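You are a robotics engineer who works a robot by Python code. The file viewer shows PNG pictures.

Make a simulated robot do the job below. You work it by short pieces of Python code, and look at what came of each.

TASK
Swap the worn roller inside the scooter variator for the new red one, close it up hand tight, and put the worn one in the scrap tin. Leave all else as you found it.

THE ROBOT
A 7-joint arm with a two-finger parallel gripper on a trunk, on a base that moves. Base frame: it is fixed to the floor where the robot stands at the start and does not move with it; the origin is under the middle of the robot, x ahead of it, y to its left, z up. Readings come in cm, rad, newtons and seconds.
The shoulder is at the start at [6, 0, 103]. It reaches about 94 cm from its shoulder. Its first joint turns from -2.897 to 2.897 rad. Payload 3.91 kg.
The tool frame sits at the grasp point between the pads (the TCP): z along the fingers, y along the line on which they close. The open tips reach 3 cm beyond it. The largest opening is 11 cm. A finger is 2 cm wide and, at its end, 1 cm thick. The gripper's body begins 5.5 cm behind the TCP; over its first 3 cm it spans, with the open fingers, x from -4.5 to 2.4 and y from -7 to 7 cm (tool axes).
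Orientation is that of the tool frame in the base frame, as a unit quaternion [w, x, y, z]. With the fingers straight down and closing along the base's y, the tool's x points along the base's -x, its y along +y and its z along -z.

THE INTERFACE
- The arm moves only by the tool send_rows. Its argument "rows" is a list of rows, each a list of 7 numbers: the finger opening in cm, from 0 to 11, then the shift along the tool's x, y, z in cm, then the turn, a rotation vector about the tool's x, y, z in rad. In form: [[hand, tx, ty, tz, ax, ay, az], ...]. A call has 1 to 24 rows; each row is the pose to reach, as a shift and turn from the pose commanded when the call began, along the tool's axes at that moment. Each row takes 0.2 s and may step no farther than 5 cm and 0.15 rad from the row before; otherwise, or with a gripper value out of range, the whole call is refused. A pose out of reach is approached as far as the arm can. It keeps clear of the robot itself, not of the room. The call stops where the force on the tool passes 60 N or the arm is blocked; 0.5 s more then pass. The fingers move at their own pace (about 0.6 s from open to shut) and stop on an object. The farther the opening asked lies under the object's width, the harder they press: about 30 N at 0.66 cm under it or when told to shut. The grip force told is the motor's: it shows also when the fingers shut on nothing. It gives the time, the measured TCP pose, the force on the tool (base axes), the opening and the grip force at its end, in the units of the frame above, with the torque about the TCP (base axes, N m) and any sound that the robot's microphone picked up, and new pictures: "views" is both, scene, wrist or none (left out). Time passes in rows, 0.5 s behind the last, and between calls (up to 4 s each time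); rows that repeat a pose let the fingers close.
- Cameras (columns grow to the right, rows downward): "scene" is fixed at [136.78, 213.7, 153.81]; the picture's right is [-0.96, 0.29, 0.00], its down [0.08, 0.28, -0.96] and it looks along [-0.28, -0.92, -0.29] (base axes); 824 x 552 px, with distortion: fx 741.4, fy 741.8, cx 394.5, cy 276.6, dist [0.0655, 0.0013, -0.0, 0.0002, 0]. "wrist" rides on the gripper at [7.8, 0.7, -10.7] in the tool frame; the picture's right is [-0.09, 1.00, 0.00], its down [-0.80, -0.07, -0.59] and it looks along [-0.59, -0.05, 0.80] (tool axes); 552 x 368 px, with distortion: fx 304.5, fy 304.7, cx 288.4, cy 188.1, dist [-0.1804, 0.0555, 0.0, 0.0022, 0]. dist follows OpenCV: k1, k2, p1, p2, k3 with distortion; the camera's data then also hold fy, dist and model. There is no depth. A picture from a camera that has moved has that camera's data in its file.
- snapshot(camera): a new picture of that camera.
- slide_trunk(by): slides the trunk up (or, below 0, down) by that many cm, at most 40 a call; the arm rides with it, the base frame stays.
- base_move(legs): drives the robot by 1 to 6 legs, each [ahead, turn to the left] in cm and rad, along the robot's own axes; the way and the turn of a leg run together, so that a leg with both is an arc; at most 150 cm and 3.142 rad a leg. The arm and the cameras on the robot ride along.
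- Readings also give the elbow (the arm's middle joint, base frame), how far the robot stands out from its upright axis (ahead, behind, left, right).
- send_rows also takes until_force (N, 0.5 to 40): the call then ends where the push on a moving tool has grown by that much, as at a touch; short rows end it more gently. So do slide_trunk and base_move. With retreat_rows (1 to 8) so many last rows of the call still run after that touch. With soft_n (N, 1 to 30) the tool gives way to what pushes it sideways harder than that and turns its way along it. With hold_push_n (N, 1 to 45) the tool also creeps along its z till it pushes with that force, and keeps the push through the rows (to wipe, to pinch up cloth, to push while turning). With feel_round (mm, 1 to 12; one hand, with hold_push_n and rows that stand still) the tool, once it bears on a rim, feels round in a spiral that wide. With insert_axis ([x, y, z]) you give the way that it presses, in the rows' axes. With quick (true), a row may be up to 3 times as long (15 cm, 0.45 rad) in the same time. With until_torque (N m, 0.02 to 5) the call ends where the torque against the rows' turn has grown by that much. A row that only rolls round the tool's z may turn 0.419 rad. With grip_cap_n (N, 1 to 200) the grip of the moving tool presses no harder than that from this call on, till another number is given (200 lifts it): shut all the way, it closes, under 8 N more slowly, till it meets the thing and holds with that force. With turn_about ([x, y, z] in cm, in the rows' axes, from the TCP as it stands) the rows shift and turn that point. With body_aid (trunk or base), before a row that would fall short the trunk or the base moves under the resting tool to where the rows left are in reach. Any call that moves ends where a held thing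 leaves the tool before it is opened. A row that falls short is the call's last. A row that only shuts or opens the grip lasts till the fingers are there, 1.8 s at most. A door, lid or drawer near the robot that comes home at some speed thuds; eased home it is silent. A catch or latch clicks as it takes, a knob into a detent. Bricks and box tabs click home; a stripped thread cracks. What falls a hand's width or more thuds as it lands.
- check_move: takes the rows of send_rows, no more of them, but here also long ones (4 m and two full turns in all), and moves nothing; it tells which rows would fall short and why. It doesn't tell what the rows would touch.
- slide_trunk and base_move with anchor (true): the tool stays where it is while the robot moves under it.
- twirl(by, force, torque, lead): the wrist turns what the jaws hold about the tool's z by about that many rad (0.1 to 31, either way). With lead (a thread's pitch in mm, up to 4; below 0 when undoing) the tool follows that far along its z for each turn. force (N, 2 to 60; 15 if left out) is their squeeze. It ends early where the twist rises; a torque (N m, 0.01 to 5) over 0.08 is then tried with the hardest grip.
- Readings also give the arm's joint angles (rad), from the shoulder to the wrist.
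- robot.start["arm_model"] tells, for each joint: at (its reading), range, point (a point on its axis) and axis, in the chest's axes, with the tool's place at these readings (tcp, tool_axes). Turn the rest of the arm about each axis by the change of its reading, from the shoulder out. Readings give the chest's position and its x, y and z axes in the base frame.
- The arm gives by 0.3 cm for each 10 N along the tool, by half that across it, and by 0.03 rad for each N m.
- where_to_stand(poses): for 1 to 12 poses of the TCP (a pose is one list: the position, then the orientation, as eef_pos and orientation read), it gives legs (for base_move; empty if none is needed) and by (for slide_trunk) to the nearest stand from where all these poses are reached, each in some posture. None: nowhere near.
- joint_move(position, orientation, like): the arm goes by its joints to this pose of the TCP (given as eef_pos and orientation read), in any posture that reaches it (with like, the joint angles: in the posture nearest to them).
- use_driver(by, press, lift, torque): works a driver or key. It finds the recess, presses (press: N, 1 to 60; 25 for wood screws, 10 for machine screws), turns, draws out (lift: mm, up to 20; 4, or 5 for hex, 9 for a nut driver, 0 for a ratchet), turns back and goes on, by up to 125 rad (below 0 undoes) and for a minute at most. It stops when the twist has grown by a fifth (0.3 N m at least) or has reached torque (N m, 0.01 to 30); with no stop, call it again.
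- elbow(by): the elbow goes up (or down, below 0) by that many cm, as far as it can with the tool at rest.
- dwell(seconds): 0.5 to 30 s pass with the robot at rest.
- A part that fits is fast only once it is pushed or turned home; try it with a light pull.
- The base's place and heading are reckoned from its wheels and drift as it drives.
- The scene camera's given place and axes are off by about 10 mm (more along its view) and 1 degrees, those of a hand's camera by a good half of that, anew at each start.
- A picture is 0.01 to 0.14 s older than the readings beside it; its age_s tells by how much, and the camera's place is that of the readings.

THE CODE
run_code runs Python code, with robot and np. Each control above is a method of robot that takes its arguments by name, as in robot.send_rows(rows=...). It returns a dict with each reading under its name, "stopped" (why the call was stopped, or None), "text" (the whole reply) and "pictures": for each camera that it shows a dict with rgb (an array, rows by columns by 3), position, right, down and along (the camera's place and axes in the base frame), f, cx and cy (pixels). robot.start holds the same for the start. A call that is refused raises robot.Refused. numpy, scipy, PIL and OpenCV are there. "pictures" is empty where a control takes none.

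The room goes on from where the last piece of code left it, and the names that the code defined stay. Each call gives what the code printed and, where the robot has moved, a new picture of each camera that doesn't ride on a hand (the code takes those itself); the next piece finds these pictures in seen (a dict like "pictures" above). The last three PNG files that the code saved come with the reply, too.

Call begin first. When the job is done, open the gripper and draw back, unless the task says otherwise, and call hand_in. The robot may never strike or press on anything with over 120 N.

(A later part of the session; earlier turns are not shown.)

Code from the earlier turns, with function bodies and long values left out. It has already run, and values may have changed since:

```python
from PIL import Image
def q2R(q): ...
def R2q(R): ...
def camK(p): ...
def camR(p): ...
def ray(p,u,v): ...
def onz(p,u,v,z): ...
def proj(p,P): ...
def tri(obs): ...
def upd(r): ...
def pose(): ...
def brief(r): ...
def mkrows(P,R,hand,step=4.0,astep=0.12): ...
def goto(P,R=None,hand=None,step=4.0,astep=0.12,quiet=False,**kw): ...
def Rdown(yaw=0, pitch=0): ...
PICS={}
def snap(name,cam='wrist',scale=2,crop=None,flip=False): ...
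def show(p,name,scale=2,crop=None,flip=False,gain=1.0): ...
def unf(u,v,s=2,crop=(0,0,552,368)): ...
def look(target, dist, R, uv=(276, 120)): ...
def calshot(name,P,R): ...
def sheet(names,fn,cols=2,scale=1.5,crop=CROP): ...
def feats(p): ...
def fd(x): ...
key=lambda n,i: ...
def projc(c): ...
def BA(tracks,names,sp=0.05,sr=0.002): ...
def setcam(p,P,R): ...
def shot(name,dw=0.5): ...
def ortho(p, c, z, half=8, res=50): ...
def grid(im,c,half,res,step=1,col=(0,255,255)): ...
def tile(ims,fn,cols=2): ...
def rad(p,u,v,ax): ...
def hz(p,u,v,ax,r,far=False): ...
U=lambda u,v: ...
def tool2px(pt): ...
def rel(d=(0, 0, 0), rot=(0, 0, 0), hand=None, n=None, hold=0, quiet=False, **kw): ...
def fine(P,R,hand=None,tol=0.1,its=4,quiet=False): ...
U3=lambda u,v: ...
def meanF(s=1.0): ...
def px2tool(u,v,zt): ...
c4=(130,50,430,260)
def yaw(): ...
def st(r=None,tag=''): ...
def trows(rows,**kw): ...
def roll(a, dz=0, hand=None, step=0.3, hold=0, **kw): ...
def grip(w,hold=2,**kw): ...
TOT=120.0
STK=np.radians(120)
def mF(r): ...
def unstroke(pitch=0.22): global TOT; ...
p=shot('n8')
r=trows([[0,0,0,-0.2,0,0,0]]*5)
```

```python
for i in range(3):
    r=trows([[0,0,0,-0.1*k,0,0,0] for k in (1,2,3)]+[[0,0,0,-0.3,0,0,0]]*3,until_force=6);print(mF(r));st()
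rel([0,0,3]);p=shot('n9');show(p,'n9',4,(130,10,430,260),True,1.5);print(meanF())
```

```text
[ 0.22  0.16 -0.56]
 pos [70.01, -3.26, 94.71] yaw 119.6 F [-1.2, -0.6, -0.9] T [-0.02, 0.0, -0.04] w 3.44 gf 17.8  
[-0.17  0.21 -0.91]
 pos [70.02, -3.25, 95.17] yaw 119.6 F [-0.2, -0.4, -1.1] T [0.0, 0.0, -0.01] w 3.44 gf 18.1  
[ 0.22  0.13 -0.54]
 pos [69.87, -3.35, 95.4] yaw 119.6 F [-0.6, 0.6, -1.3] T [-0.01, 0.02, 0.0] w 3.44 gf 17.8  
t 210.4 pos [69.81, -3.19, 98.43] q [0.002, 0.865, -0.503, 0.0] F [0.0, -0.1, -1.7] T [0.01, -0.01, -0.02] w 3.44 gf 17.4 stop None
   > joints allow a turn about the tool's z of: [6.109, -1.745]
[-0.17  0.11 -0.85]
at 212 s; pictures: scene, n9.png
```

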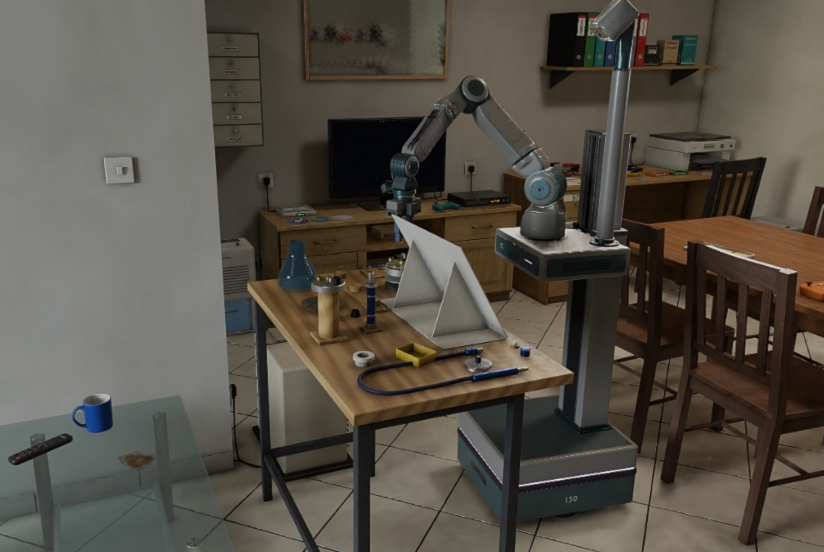

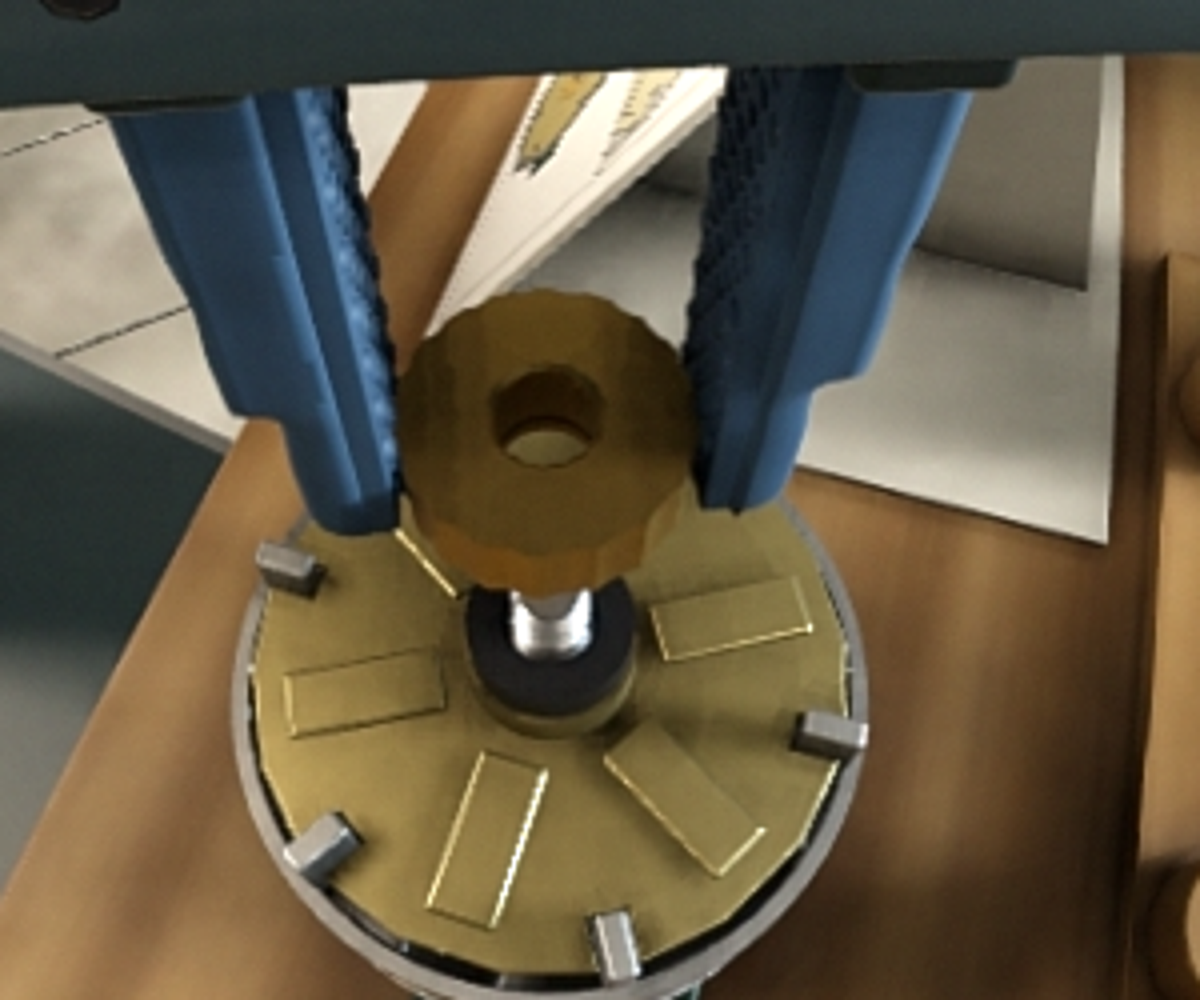

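```python
goto([76,-10,98.5],Rdown(75,0),quiet=True)
goto([87.55,-15.6,92],Rdown(30,0),quiet=True)
fine(np.array([87.55,-15.6,87.2]),Rdown(30,0),tol=0.15,its=2)
p=shot('r1');show(p,'r1',4,(130,10,430,260),True,1.3)
r=rel([0,0,-2],n=20,until_force=2.5);print(meanF());st()
```

```text
t 217.0 pos [87.38, -15.73, 87.22] q [-0.002, -0.258, 0.966, 0.002] F [-0.3, 0.1, -1.1] T [0.01, -0.01, -0.03] w 3.44 gf 17.5 stop None
   > joints allow a turn about the tool's z of: [4.189, -2.793]
t 220.7 pos [87.41, -15.89, 86.0] q [-0.002, -0.258, 0.966, 0.002] F [-0.1, -0.3, 0.7] T [-0.05, 0.0, 0.0] w 3.44 gf 17.4 stop stopped in row 14: the force on the tool changed by as much as was asked; the commanded pose now lies on the row's line, as far along as the tool got
   > joints allow a turn about the tool's z of: [4.189, -2.793]
   > stopped in row 14: the force on the tool changed by as much as was asked; the commanded pose now lies on the row's line, as far along as the tool got
[0.12 0.11 0.88]
 pos [87.41, -15.89, 86.0] yaw 29.9 F [-0.6, -0.4, 1.0] T [0.02, -0.02, -0.02] w 3.44 gf 17.7
at 222 s; pictures: scene, r1.png
```

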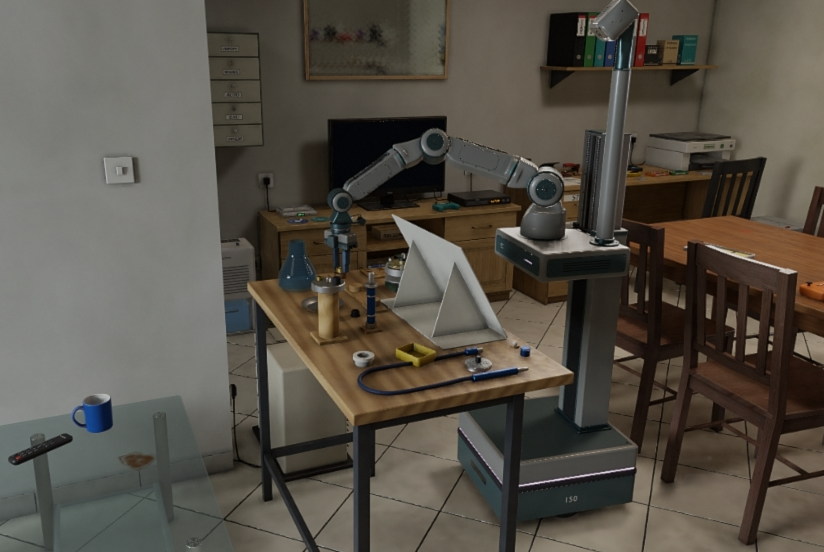

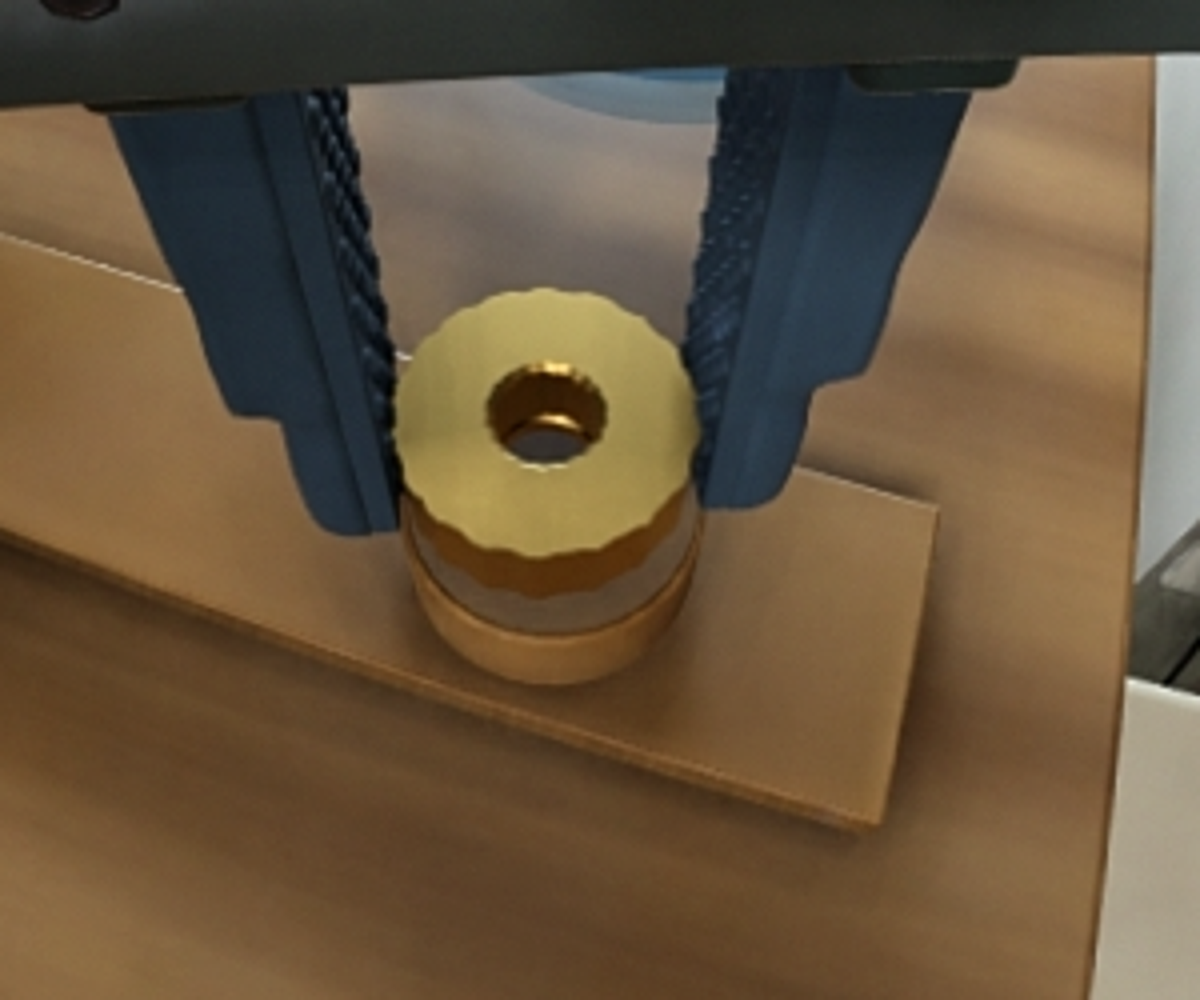

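```python
NUTP=pose()[0].copy()
grip(5.0,3);p=shot('r2');rel([0,0,5],quiet=True);p=shot('r3')
tile([np.array(Image.fromarray(PICS[n]['rgb']).crop((170,40,390,230)).resize((660,570),Image.BICUBIC).rotate(180)) for n in ('r2','r3')],'r.png')
goto([84,-13,98],Rdown(30,0),quiet=True)
goto([70,-3.31,98],Rdown(37,0),quiet=True)
fine(np.array([70,-3.31,96]),Rdown(37,0),hand=4.4,tol=0.15,its=2)
p=shot('p1');show(p,'p1',4,(130,10,430,260),True,1.4)
```

```text
t 228.1 pos [70.08, -3.29, 96.06] q [0.0, -0.317, 0.948, -0.001] F [0.5, 0.0, -0.2] T [0.01, 0.02, -0.03] w 4.47 gf 0.0 stop None
   > joints allow a turn about the tool's z of: [4.712, -3.142]
at 229 s; pictures: scene, r.png, p1.png
```

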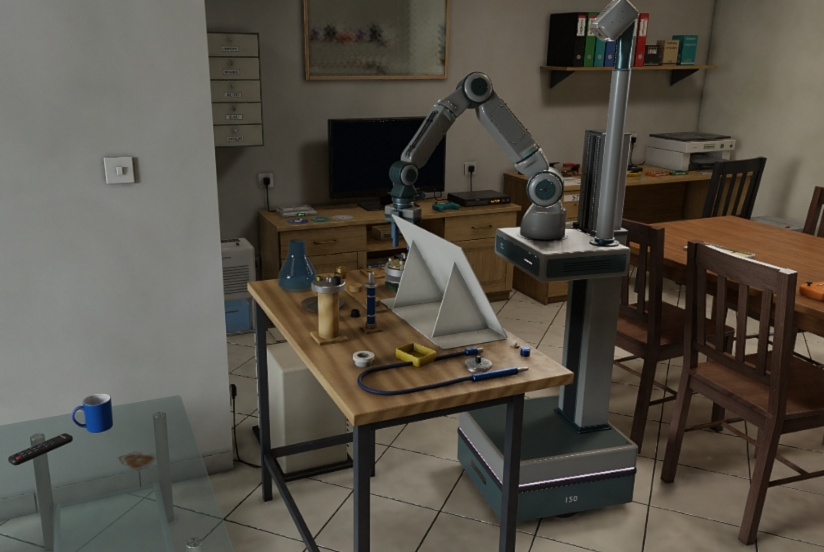

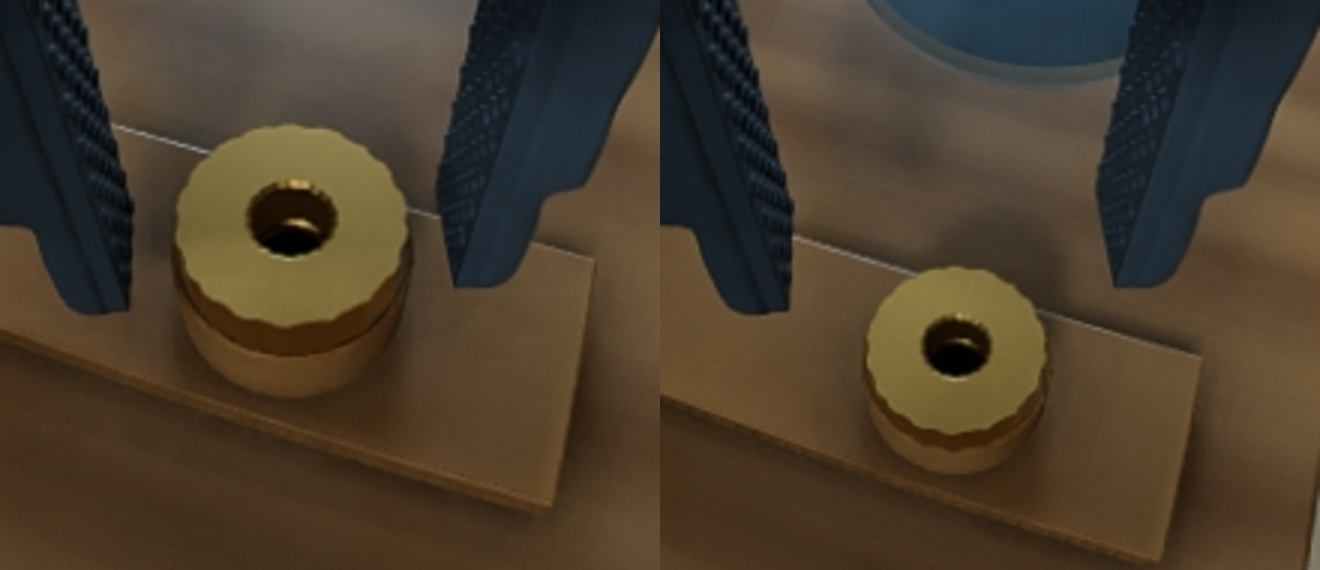

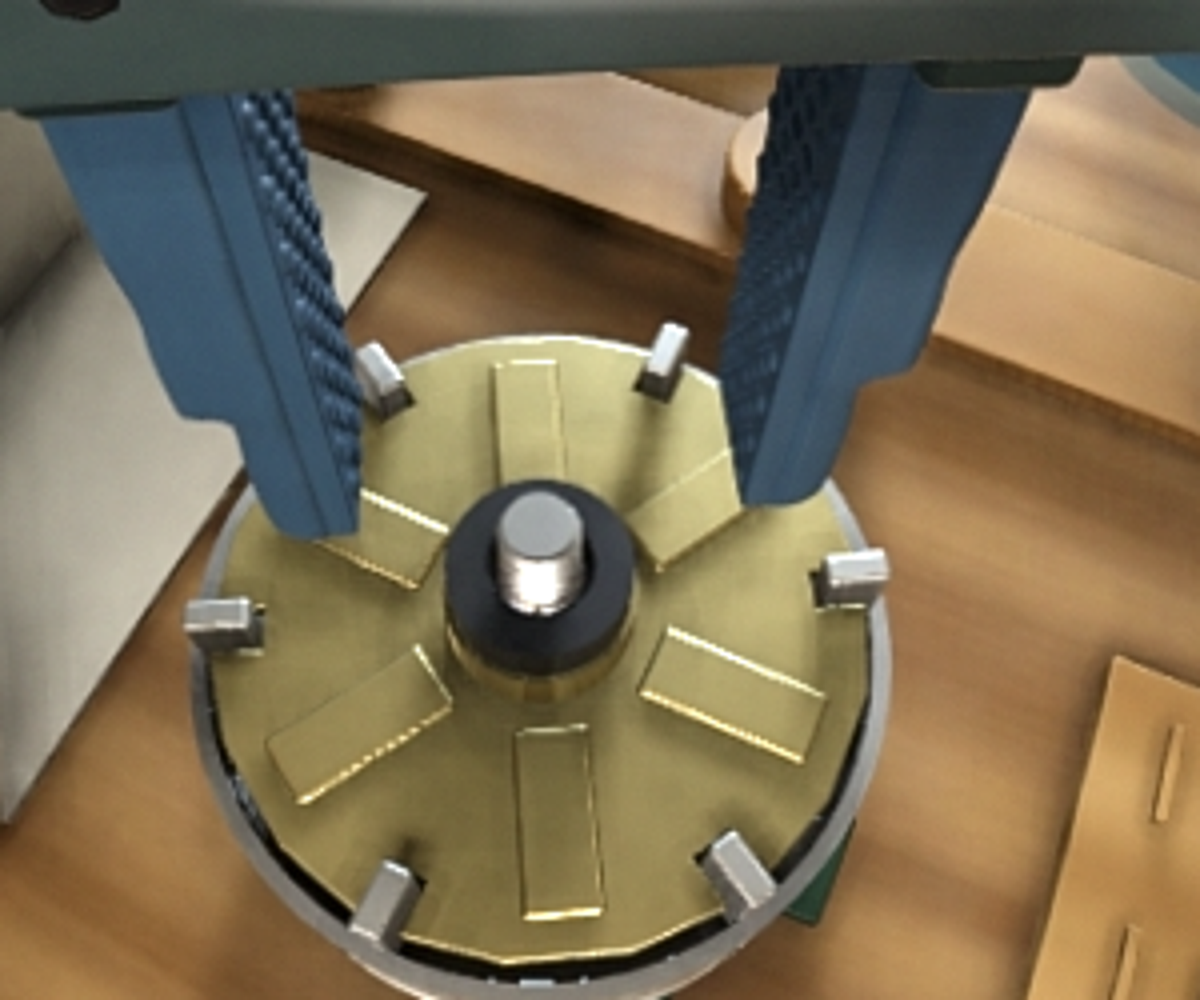

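```python
c5=(130,10,430,260);U5=lambda u,v:unf(u,v,4,c5)
p=PICS['p1']
for z in (89.8,90,90.2): print(z,onz(p,*U5(541,479),z),onz(p,*U5(445,570),z),onz(p,*U5(637,570),z))
for z in (91,91.2,91.4): print('shaft',z,onz(p,*U5(540,527),z))
fine(np.array([70,-3.31,92.2]),Rdown(37,0),hand=4.4,tol=0.12,its=3)
grip(0,3,grip_cap_n=10);print(meanF());st()
p=shot('p2',0);show(p,'p2',4,c5,True,1.4)
```

```text
89.8 [71.097 -2.544 89.8  ] [69.052 -2.177 89.8  ] [70.597 -4.576 89.8  ]
90 [71.012 -2.601 90.   ] [68.991 -2.238 90.   ] [70.518 -4.609 90.   ]
90.2 [70.927 -2.658 90.2  ] [68.93  -2.299 90.2  ] [70.438 -4.642 90.2  ]
shaft 91 [69.945 -3.288 91.   ]
shaft 91.2 [69.868 -3.34  91.2  ]
shaft 91.4 [69.791 -3.392 91.4  ]
t 230.6 pos [69.86, -3.43, 92.24] q [0.003, -0.318, 0.948, -0.003] F [-0.7, 0.1, 0.2] T [-0.04, 0.03, -0.01] w 4.47 gf 0.0 stop None
   > joints allow a turn about the tool's z of: [4.712, -3.316]
[-0.05 -0.09  0.37]
 pos [69.88, -3.41, 92.28] yaw 36.7 F [0.5, -0.2, -0.4] T [-0.04, 0.02, 0.02] w 2.75 gf 8.1
at 234 s; pictures: scene, p2.png
```

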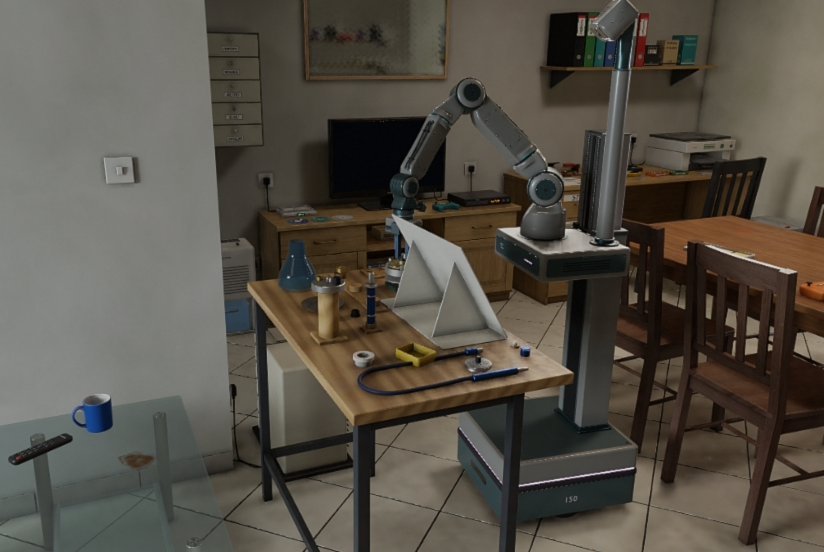

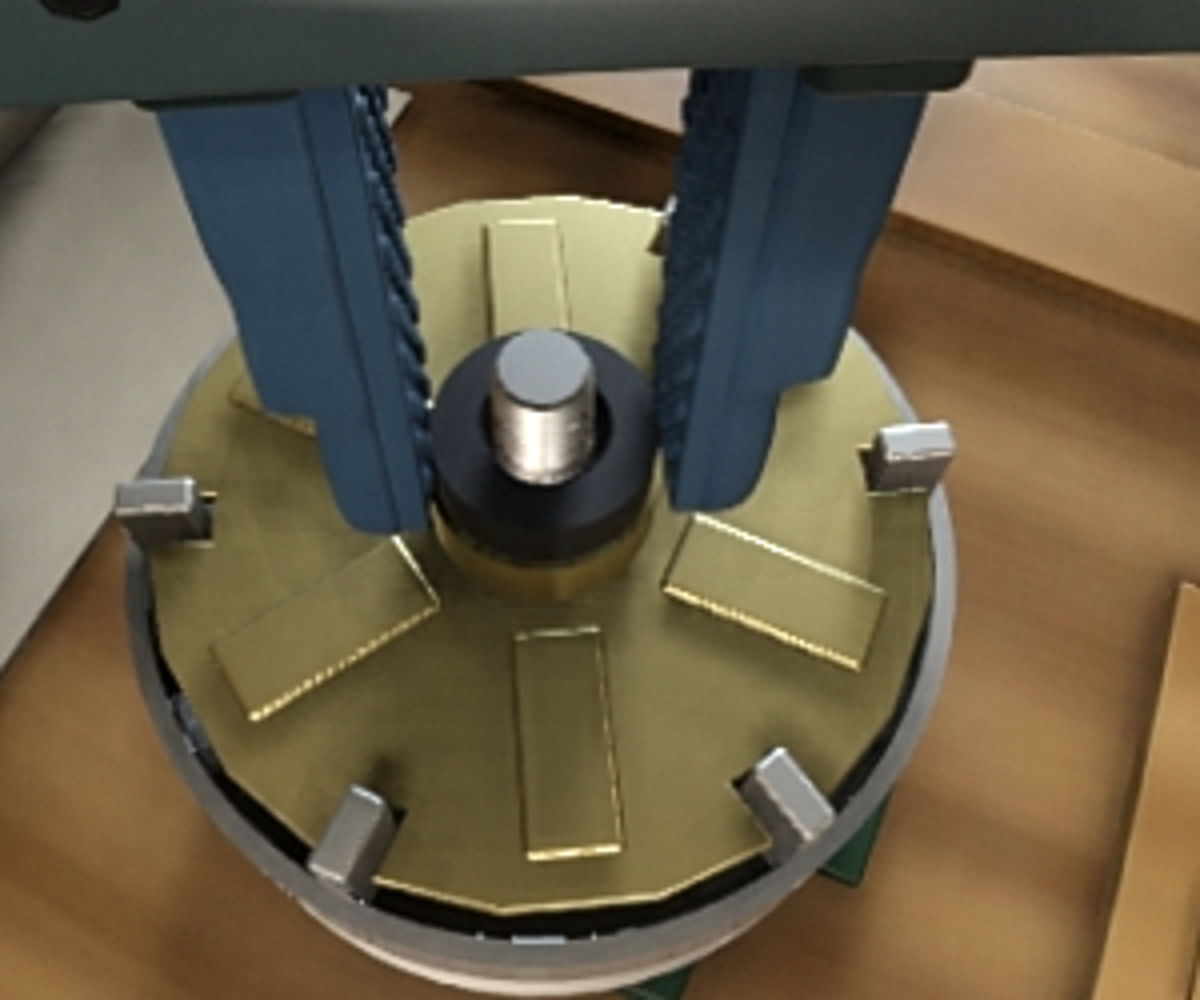

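```python
SPG=pose()[0].copy();print(PICS['p2']['tcp'][0])
r=rel([0,0,2.6],n=13,until_force=5);print(meanF())
rel([0,0,3],quiet=True);p=shot('p3');show(p,'p3',4,c5,True,1.4)
goto([80,-9,98],Rdown(70,0),quiet=True)
goto([86.8,-9.8,91],Rdown(97,0),quiet=True)
fine(np.array([86.8,-9.8,85.6]),Rdown(97,0),tol=0.15,its=2)
p=shot('p4');show(p,'p4',4,c5,True,1.4)
```

```text
[69.884 -3.39  92.335]
t 236.5 pos [69.9, -3.46, 94.8] q [0.0, -0.315, 0.949, -0.003] F [0.6, 0.4, -0.4] T [0.0, -0.02, 0.0] w 2.75 gf 8.8 stop None
   > joints allow a turn about the tool's z of: [4.712, -3.142]
[ 0.16  0.08 -0.15]
t 242.4 pos [86.7, -9.93, 85.56] q [-0.002, 0.749, -0.662, 0.001] F [0.7, -0.6, -0.3] T [0.02, 0.01, 0.02] w 2.75 gf 8.3 stop None
   > joints allow a turn about the tool's z of: [5.236, -1.745]
at 243 s; pictures: scene, p3.png, p4.png
```

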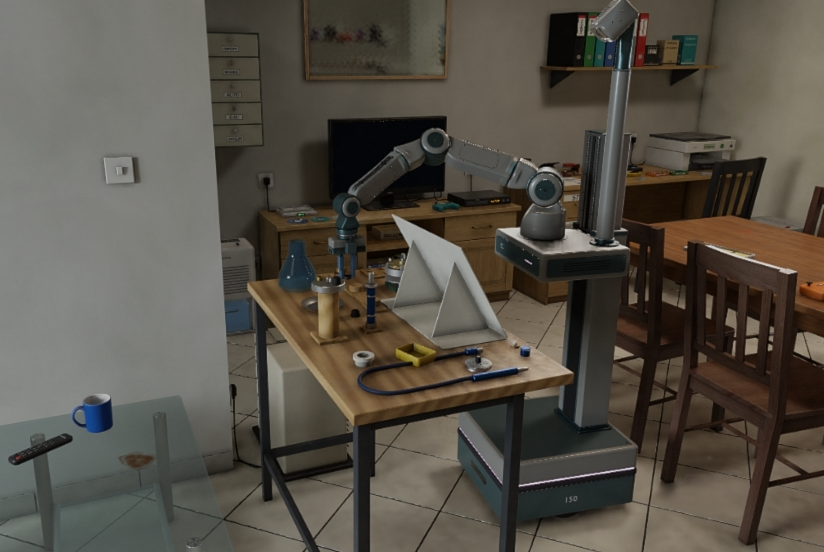

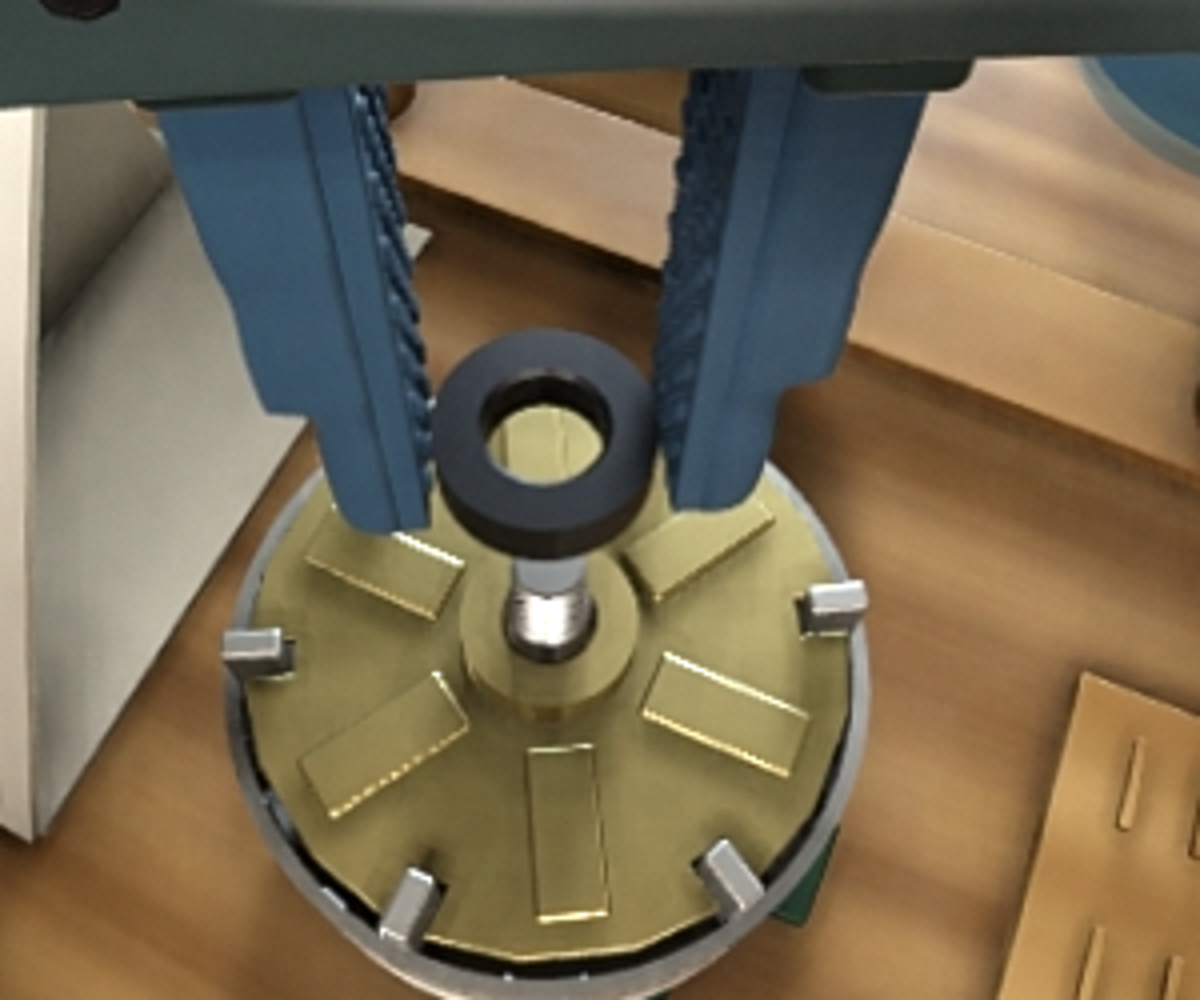

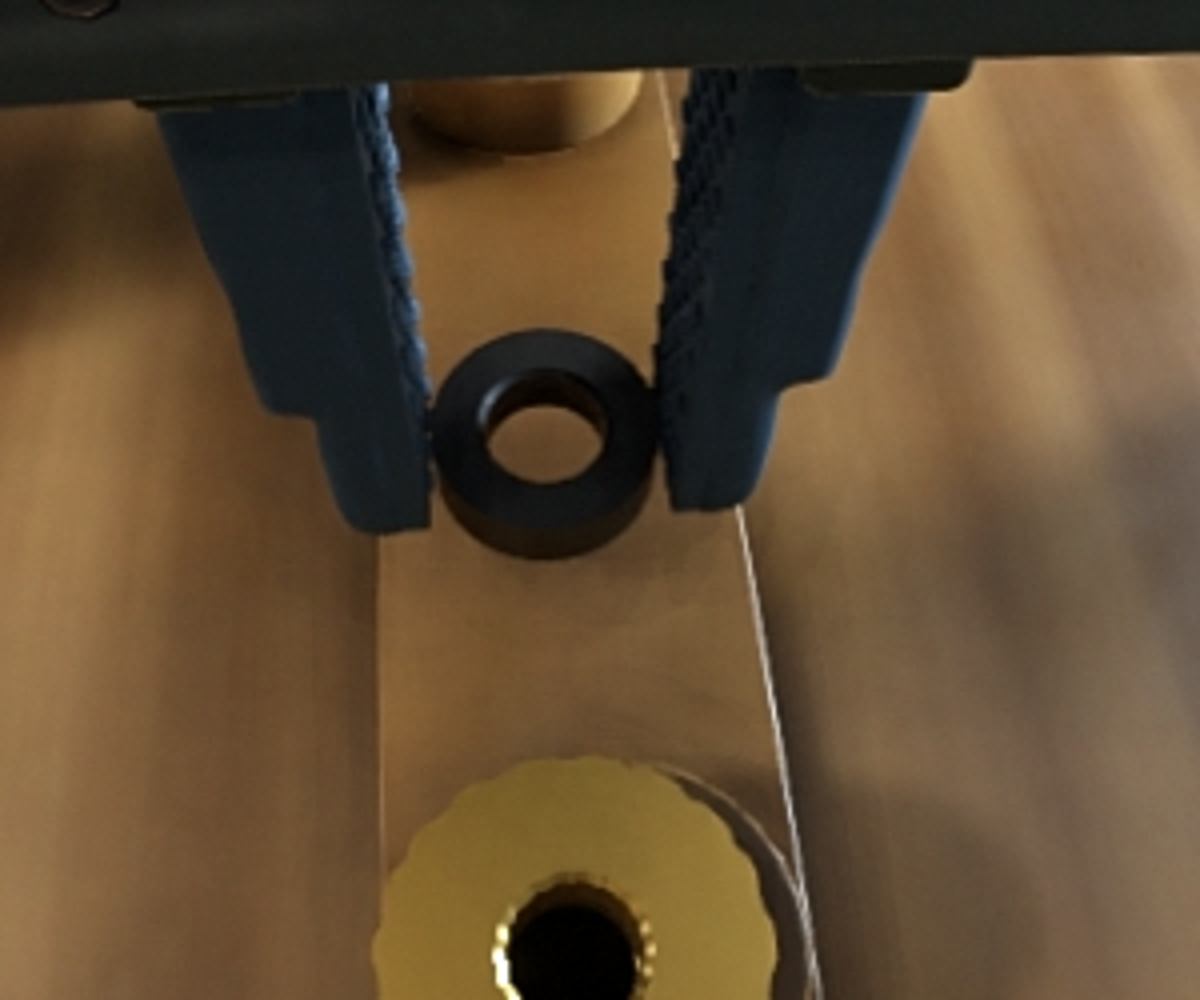

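```python
r=rel([0,0,-2],n=20,until_force=2.0);print(meanF());st()
SPP=pose()[0].copy()
if r['stopped']:
    grip(4.2,3);p=shot('p5');rel([0,0,4],quiet=True);p=shot('p6')
    tile([np.array(Image.fromarray(PICS[n]['rgb']).crop((170,40,390,230)).resize((660,570),Image.BICUBIC).rotate(180)) for n in ('p5','p6')],'r.png')
```

```text
t 247.0 pos [87.09, -9.78, 84.27] q [-0.002, 0.749, -0.662, 0.001] F [-0.3, 0.1, 0.8] T [0.01, 0.0, 0.03] w 2.75 gf 8.3 stop stopped in row 18: the force on the tool changed by as much as was asked; the commanded pose now lies on the row's line, as far along as the tool got
   > joints allow a turn about the tool's z of: [5.236, -1.745]
   > stopped in row 18: the force on the tool changed by as much as was asked; the commanded pose now lies on the row's line, as far along as the tool got
[-0.09 -0.23  0.32]
 pos [87.09, -9.78, 84.27] yaw 97.1 F [-1.0, 0.3, 0.3] T [0.01, -0.04, -0.01] w 2.75 gf 8.3
at 251 s; pictures: scene, r.png
```

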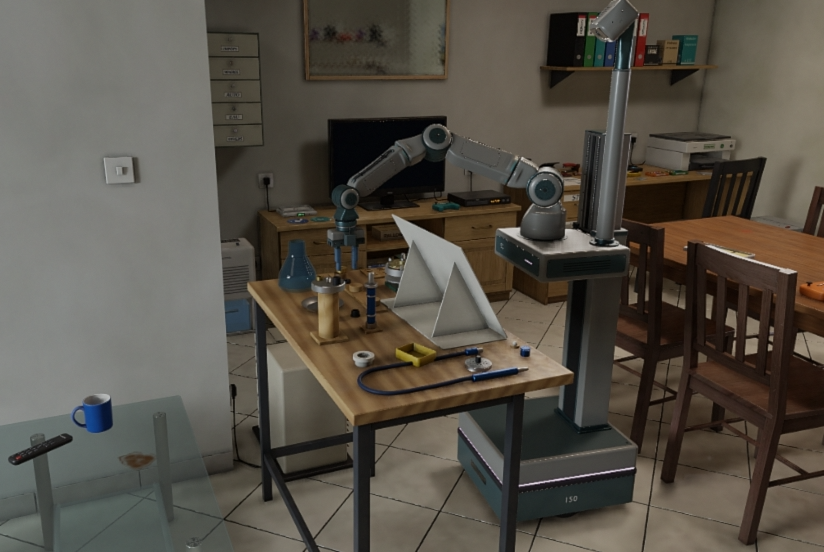

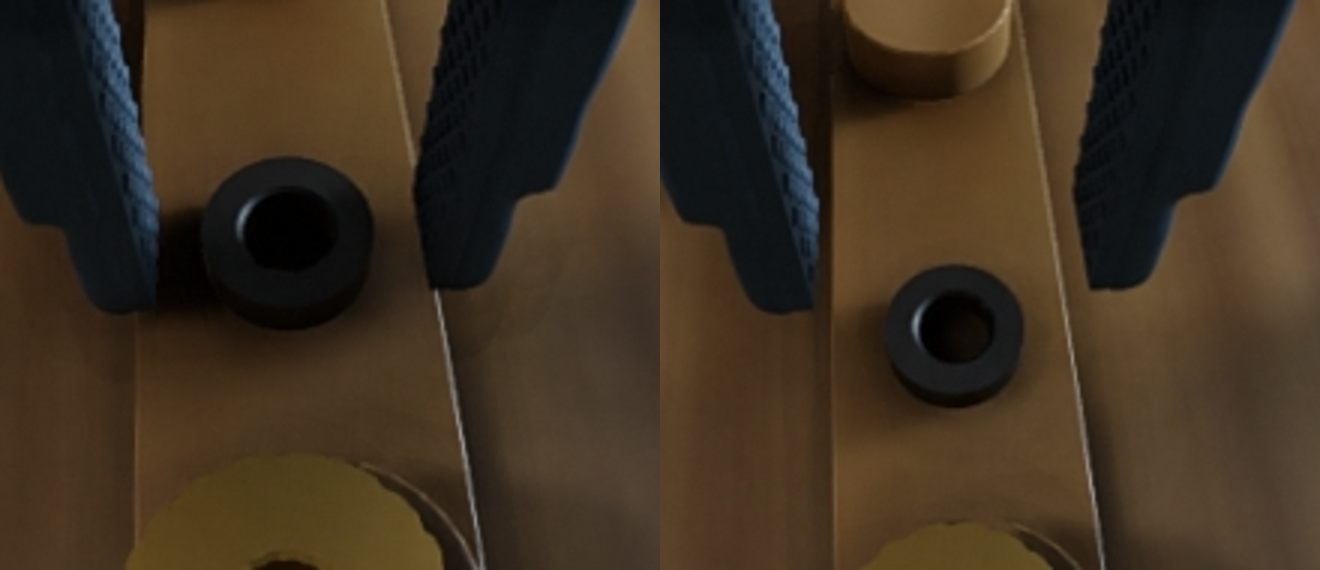

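```python
goto([84,-9,97],Rdown(80,0),quiet=True)
goto([70,-3.31,97],Rdown(37,0),hand=4.4,quiet=True)
fine(np.array([70,-3.31,93]),Rdown(37,0),hand=4.4,tol=0.12,its=2)
p=shot('q1')
r=rel([0,0,91.05-pose()[0][2]],n=10,until_force=3);st()
p=shot('q2');show(p,'q2',4,c5,True,1.3)
print(p['tcp'][0])
```

```text
t 255.8 pos [69.76, -3.29, 92.95] q [0.001, -0.315, 0.949, -0.001] F [0.2, -0.2, 0.1] T [0.01, 0.01, 0.01] w 4.41 gf 0.0 stop None
   > joints allow a turn about the tool's z of: [4.712, -3.316]
t 258.6 pos [69.75, -3.22, 91.08] q [0.001, -0.315, 0.949, 0.0] F [-0.2, -0.1, 2.4] T [-0.04, 0.02, 0.01] w 4.41 gf 0.1 stop None
   > joints allow a turn about the tool's z of: [4.712, -3.316]
 pos [69.75, -3.22, 91.08] yaw 36.7 F [-0.2, -0.1, 2.4] T [-0.04, 0.02, 0.01] w 4.41 gf 0.1  
[69.692 -3.115 91.046]
at 259 s; pictures: scene, q2.png
```

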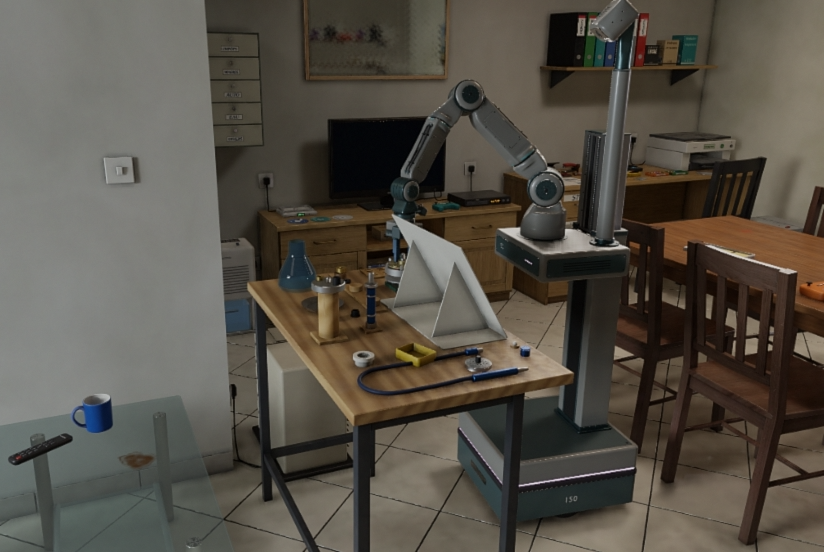

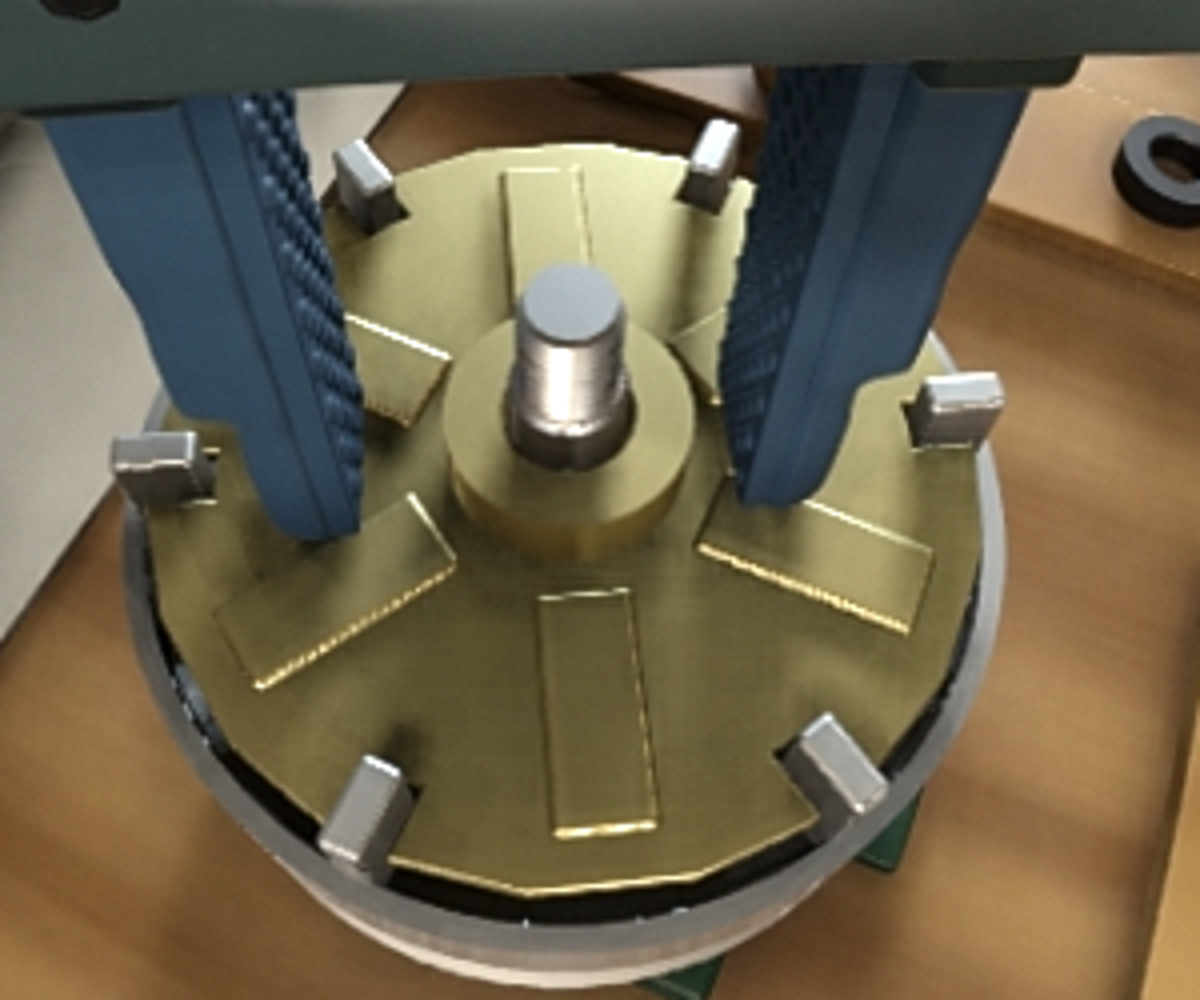

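```python
print(meanF())
rel([0.26,-0.14,0.14],hold=1,quiet=True);print(meanF());st()
grip(0,3,grip_cap_n=10);print(meanF());st()
grip(0,3,grip_cap_n=30);print(meanF());st()
p=shot('q3');show(p,'q3',4,c5,True,1.3);print(p['tcp'][0])
```

```text
[ 0.49 -0.25  2.63]
[-0.23  0.55  0.35]
 pos [70.03, -3.19, 91.16] yaw 36.7 F [0.1, -0.1, 0.6] T [0.02, 0.01, -0.03] w 4.41 gf 0.1  
[-0.28 -0.18  0.11]
 pos [70.05, -3.19, 91.19] yaw 36.7 F [-0.6, -0.9, -0.1] T [0.05, -0.01, 0.0] w 2.97 gf 8.4  
[-0.13 -0.39  0.14]
 pos [70.06, -3.19, 91.19] yaw 36.5 F [-0.2, -0.6, -0.5] T [0.01, 0.03, -0.02] w 2.91 gf 29.6  
[70.025 -3.234 91.105]
at 268 s; pictures: scene, q3.png
```

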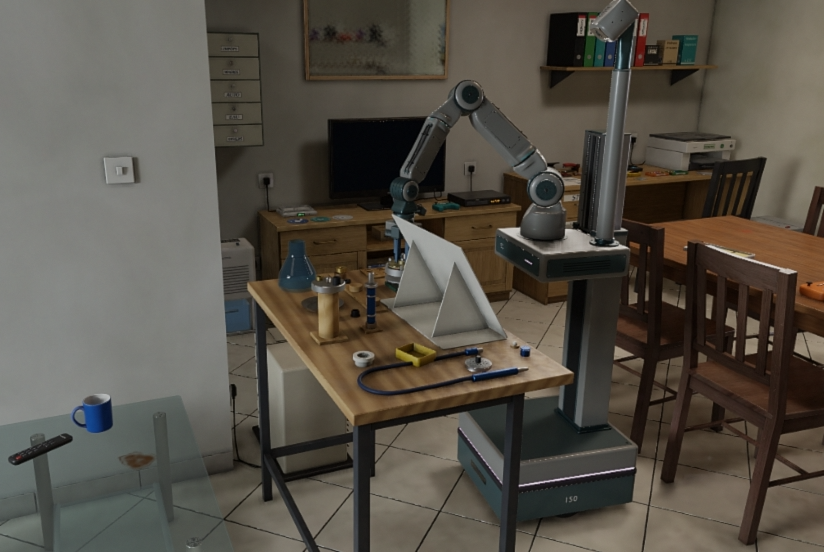

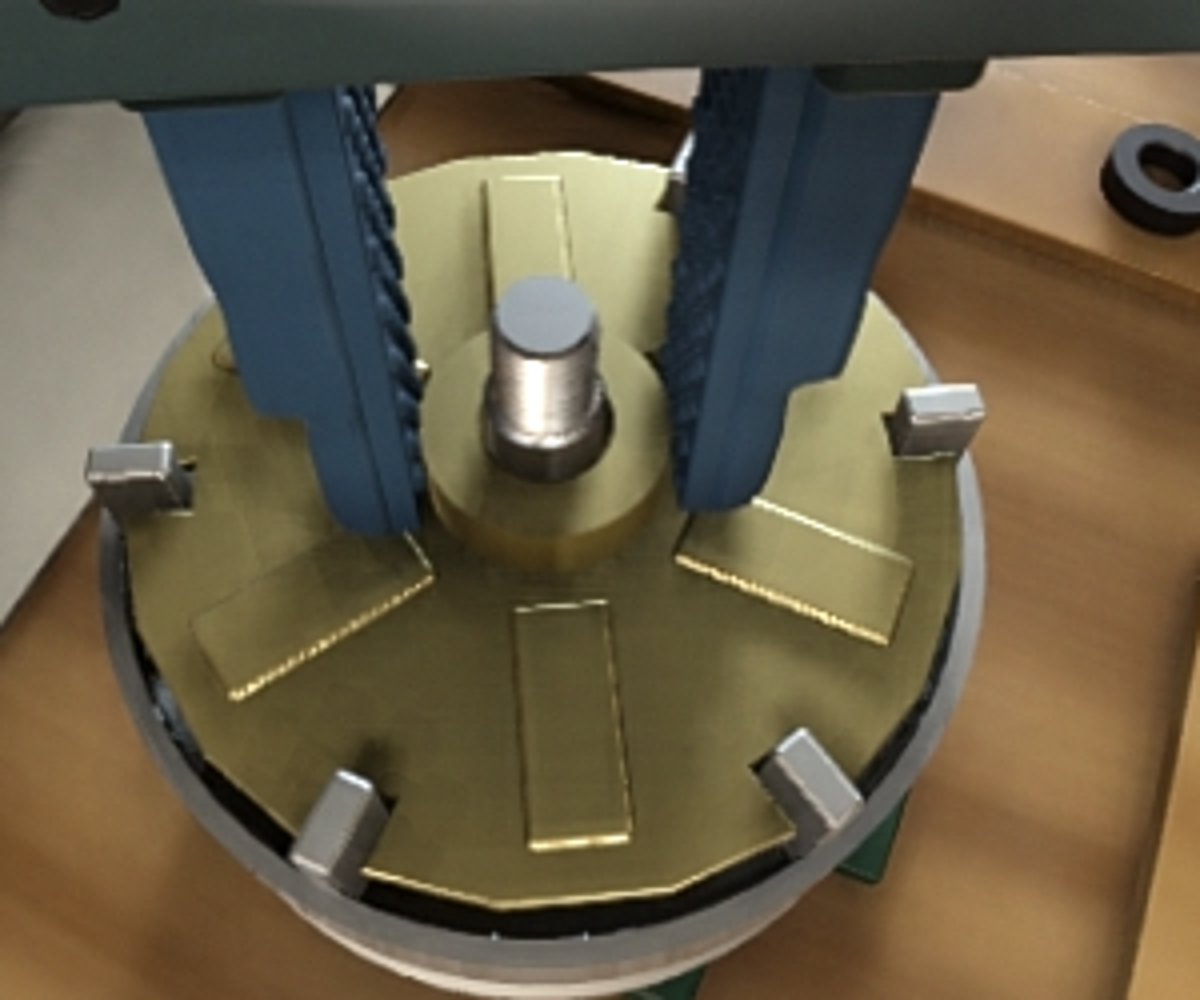

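```python
PLG=(p['tcp'][0].copy(),p['tcp'][1].copy())
for i,dz in enumerate((0.6,0.8,1.0,1.2,1.4)):
    r=trows([[0,0,0,-dz*k/6,0,0,0] for k in range(1,7)],until_force=7);F=meanF(0.8);st(tag=str(F));shot('L%d'%i,0)
    if r['stopped']: break
tile([np.array(Image.fromarray(PICS['L%d'%k]['rgb']).crop((150,0,430,240)).resize((700,600),Image.BICUBIC).rotate(180)) for k in range(1,i+1)],'r.png')
```

```text
[-0.07 -0.02 -1.93] pos [70.02, -3.25, 91.74] yaw 36.7 F [-0.7, -0.7, -1.0] T [0.02, -0.01, -0.01] w 2.91 gf 29.5  
[ 0.37  0.39 -1.74] pos [70.03, -3.26, 92.57] yaw 36.6 F [-0.4, 0.6, -1.4] T [0.03, 0.0, 0.02] w 2.91 gf 28.6  
[-0.02  0.15 -1.62] pos [69.73, -3.41, 93.32] yaw 36.5 F [0.5, -0.3, -1.1] T [0.0, 0.05, -0.01] w 2.91 gf 29.0  
[-0.03  0.   -1.77] pos [69.95, -3.37, 94.74] yaw 36.7 F [0.4, -0.3, -1.9] T [0.02, -0.01, -0.01] w 2.91 gf 29.0  
[-0.12 -0.07 -1.44] pos [69.87, -3.31, 96.32] yaw 36.7 F [0.5, 0.4, -1.7] T [-0.02, 0.0, 0.0] w 2.91 gf 29.0
at 280 s; pictures: scene, r.png
```

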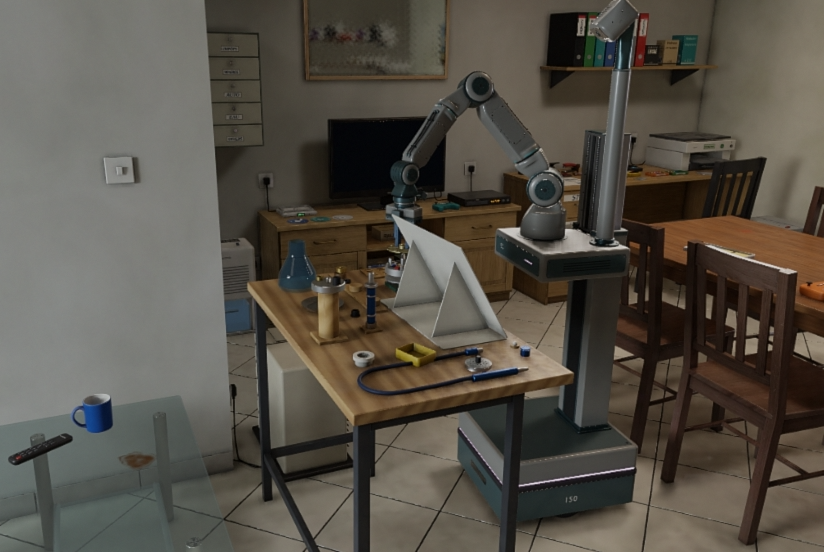

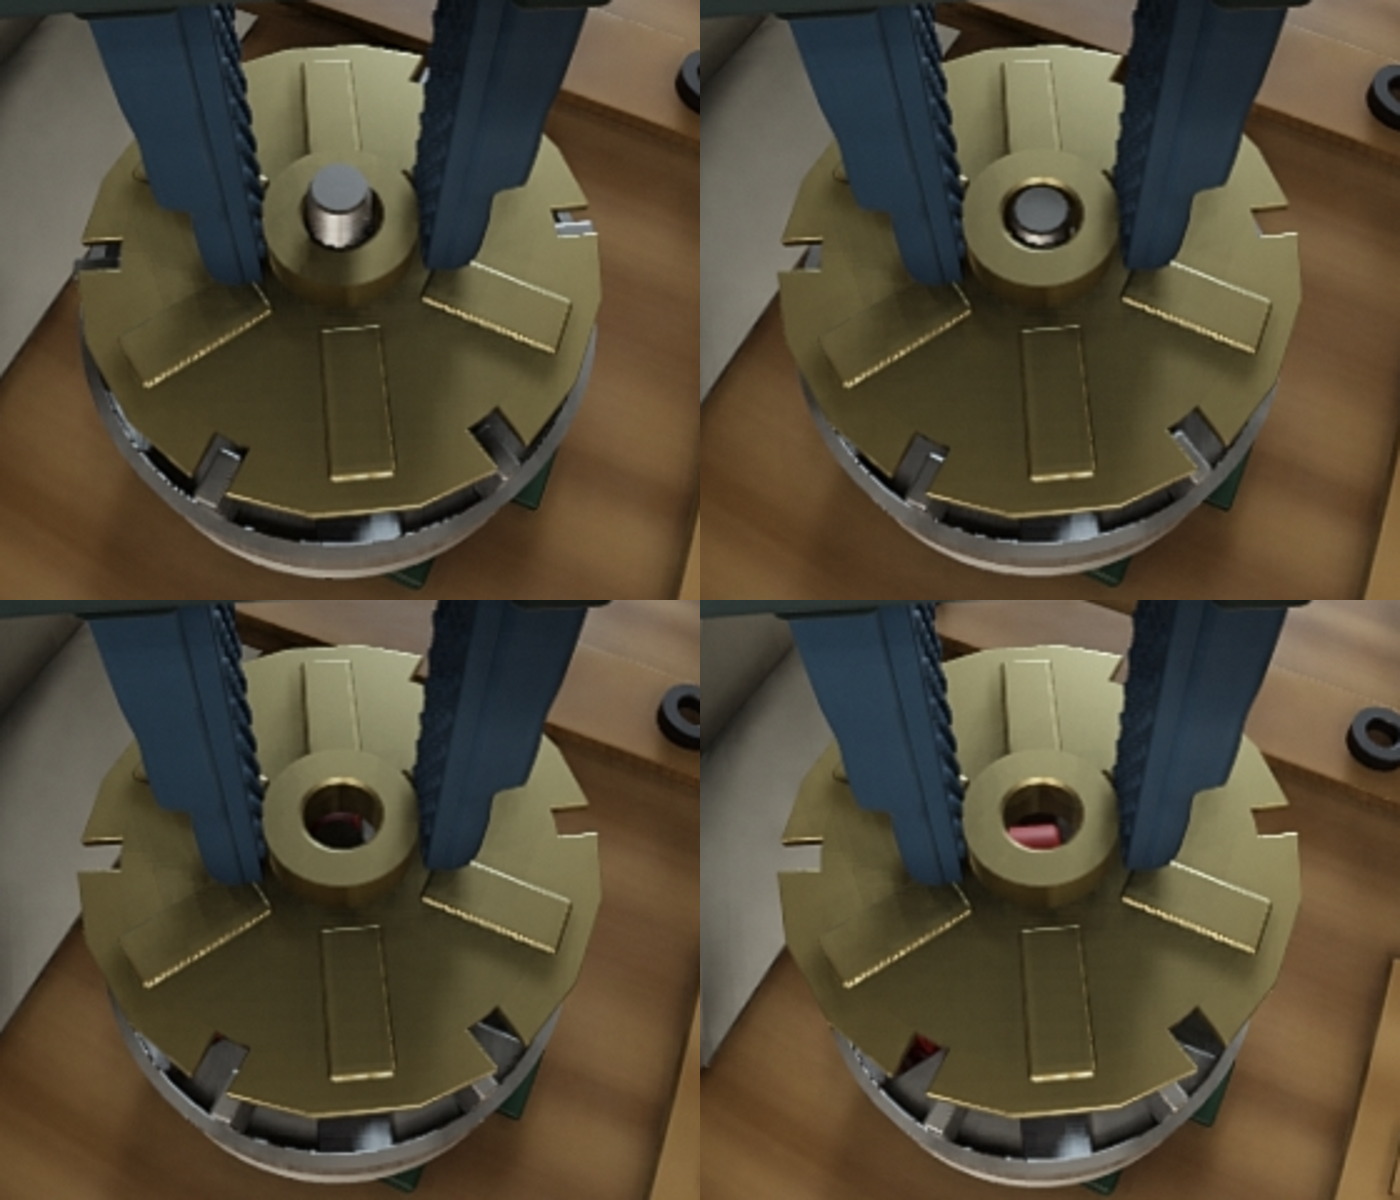

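```python
R37=Rdown(37,0)
goto([72,-6,97.5],R37,step=1.5,quiet=True);goto([85,-6,97],R37,step=2,quiet=True)
goto([85.85,-1.35,91],R37,step=2,quiet=True)
fine(np.array([85.85,-1.35,88.2]),R37,tol=0.15,its=2)
p=shot('q4');show(p,'q4',4,c5,True,1.3);print(p['tcp'][0])
```

```text
t 285.4 pos [85.99, -1.23, 88.18] q [-0.001, -0.318, 0.948, 0.002] F [0.1, 0.1, -1.9] T [0.03, 0.01, -0.01] w 2.91 gf 28.8 stop None
   > joints allow a turn about the tool's z of: [4.189, -2.967]
[85.912 -1.265 88.235]
at 286 s; pictures: scene, q4.png
```

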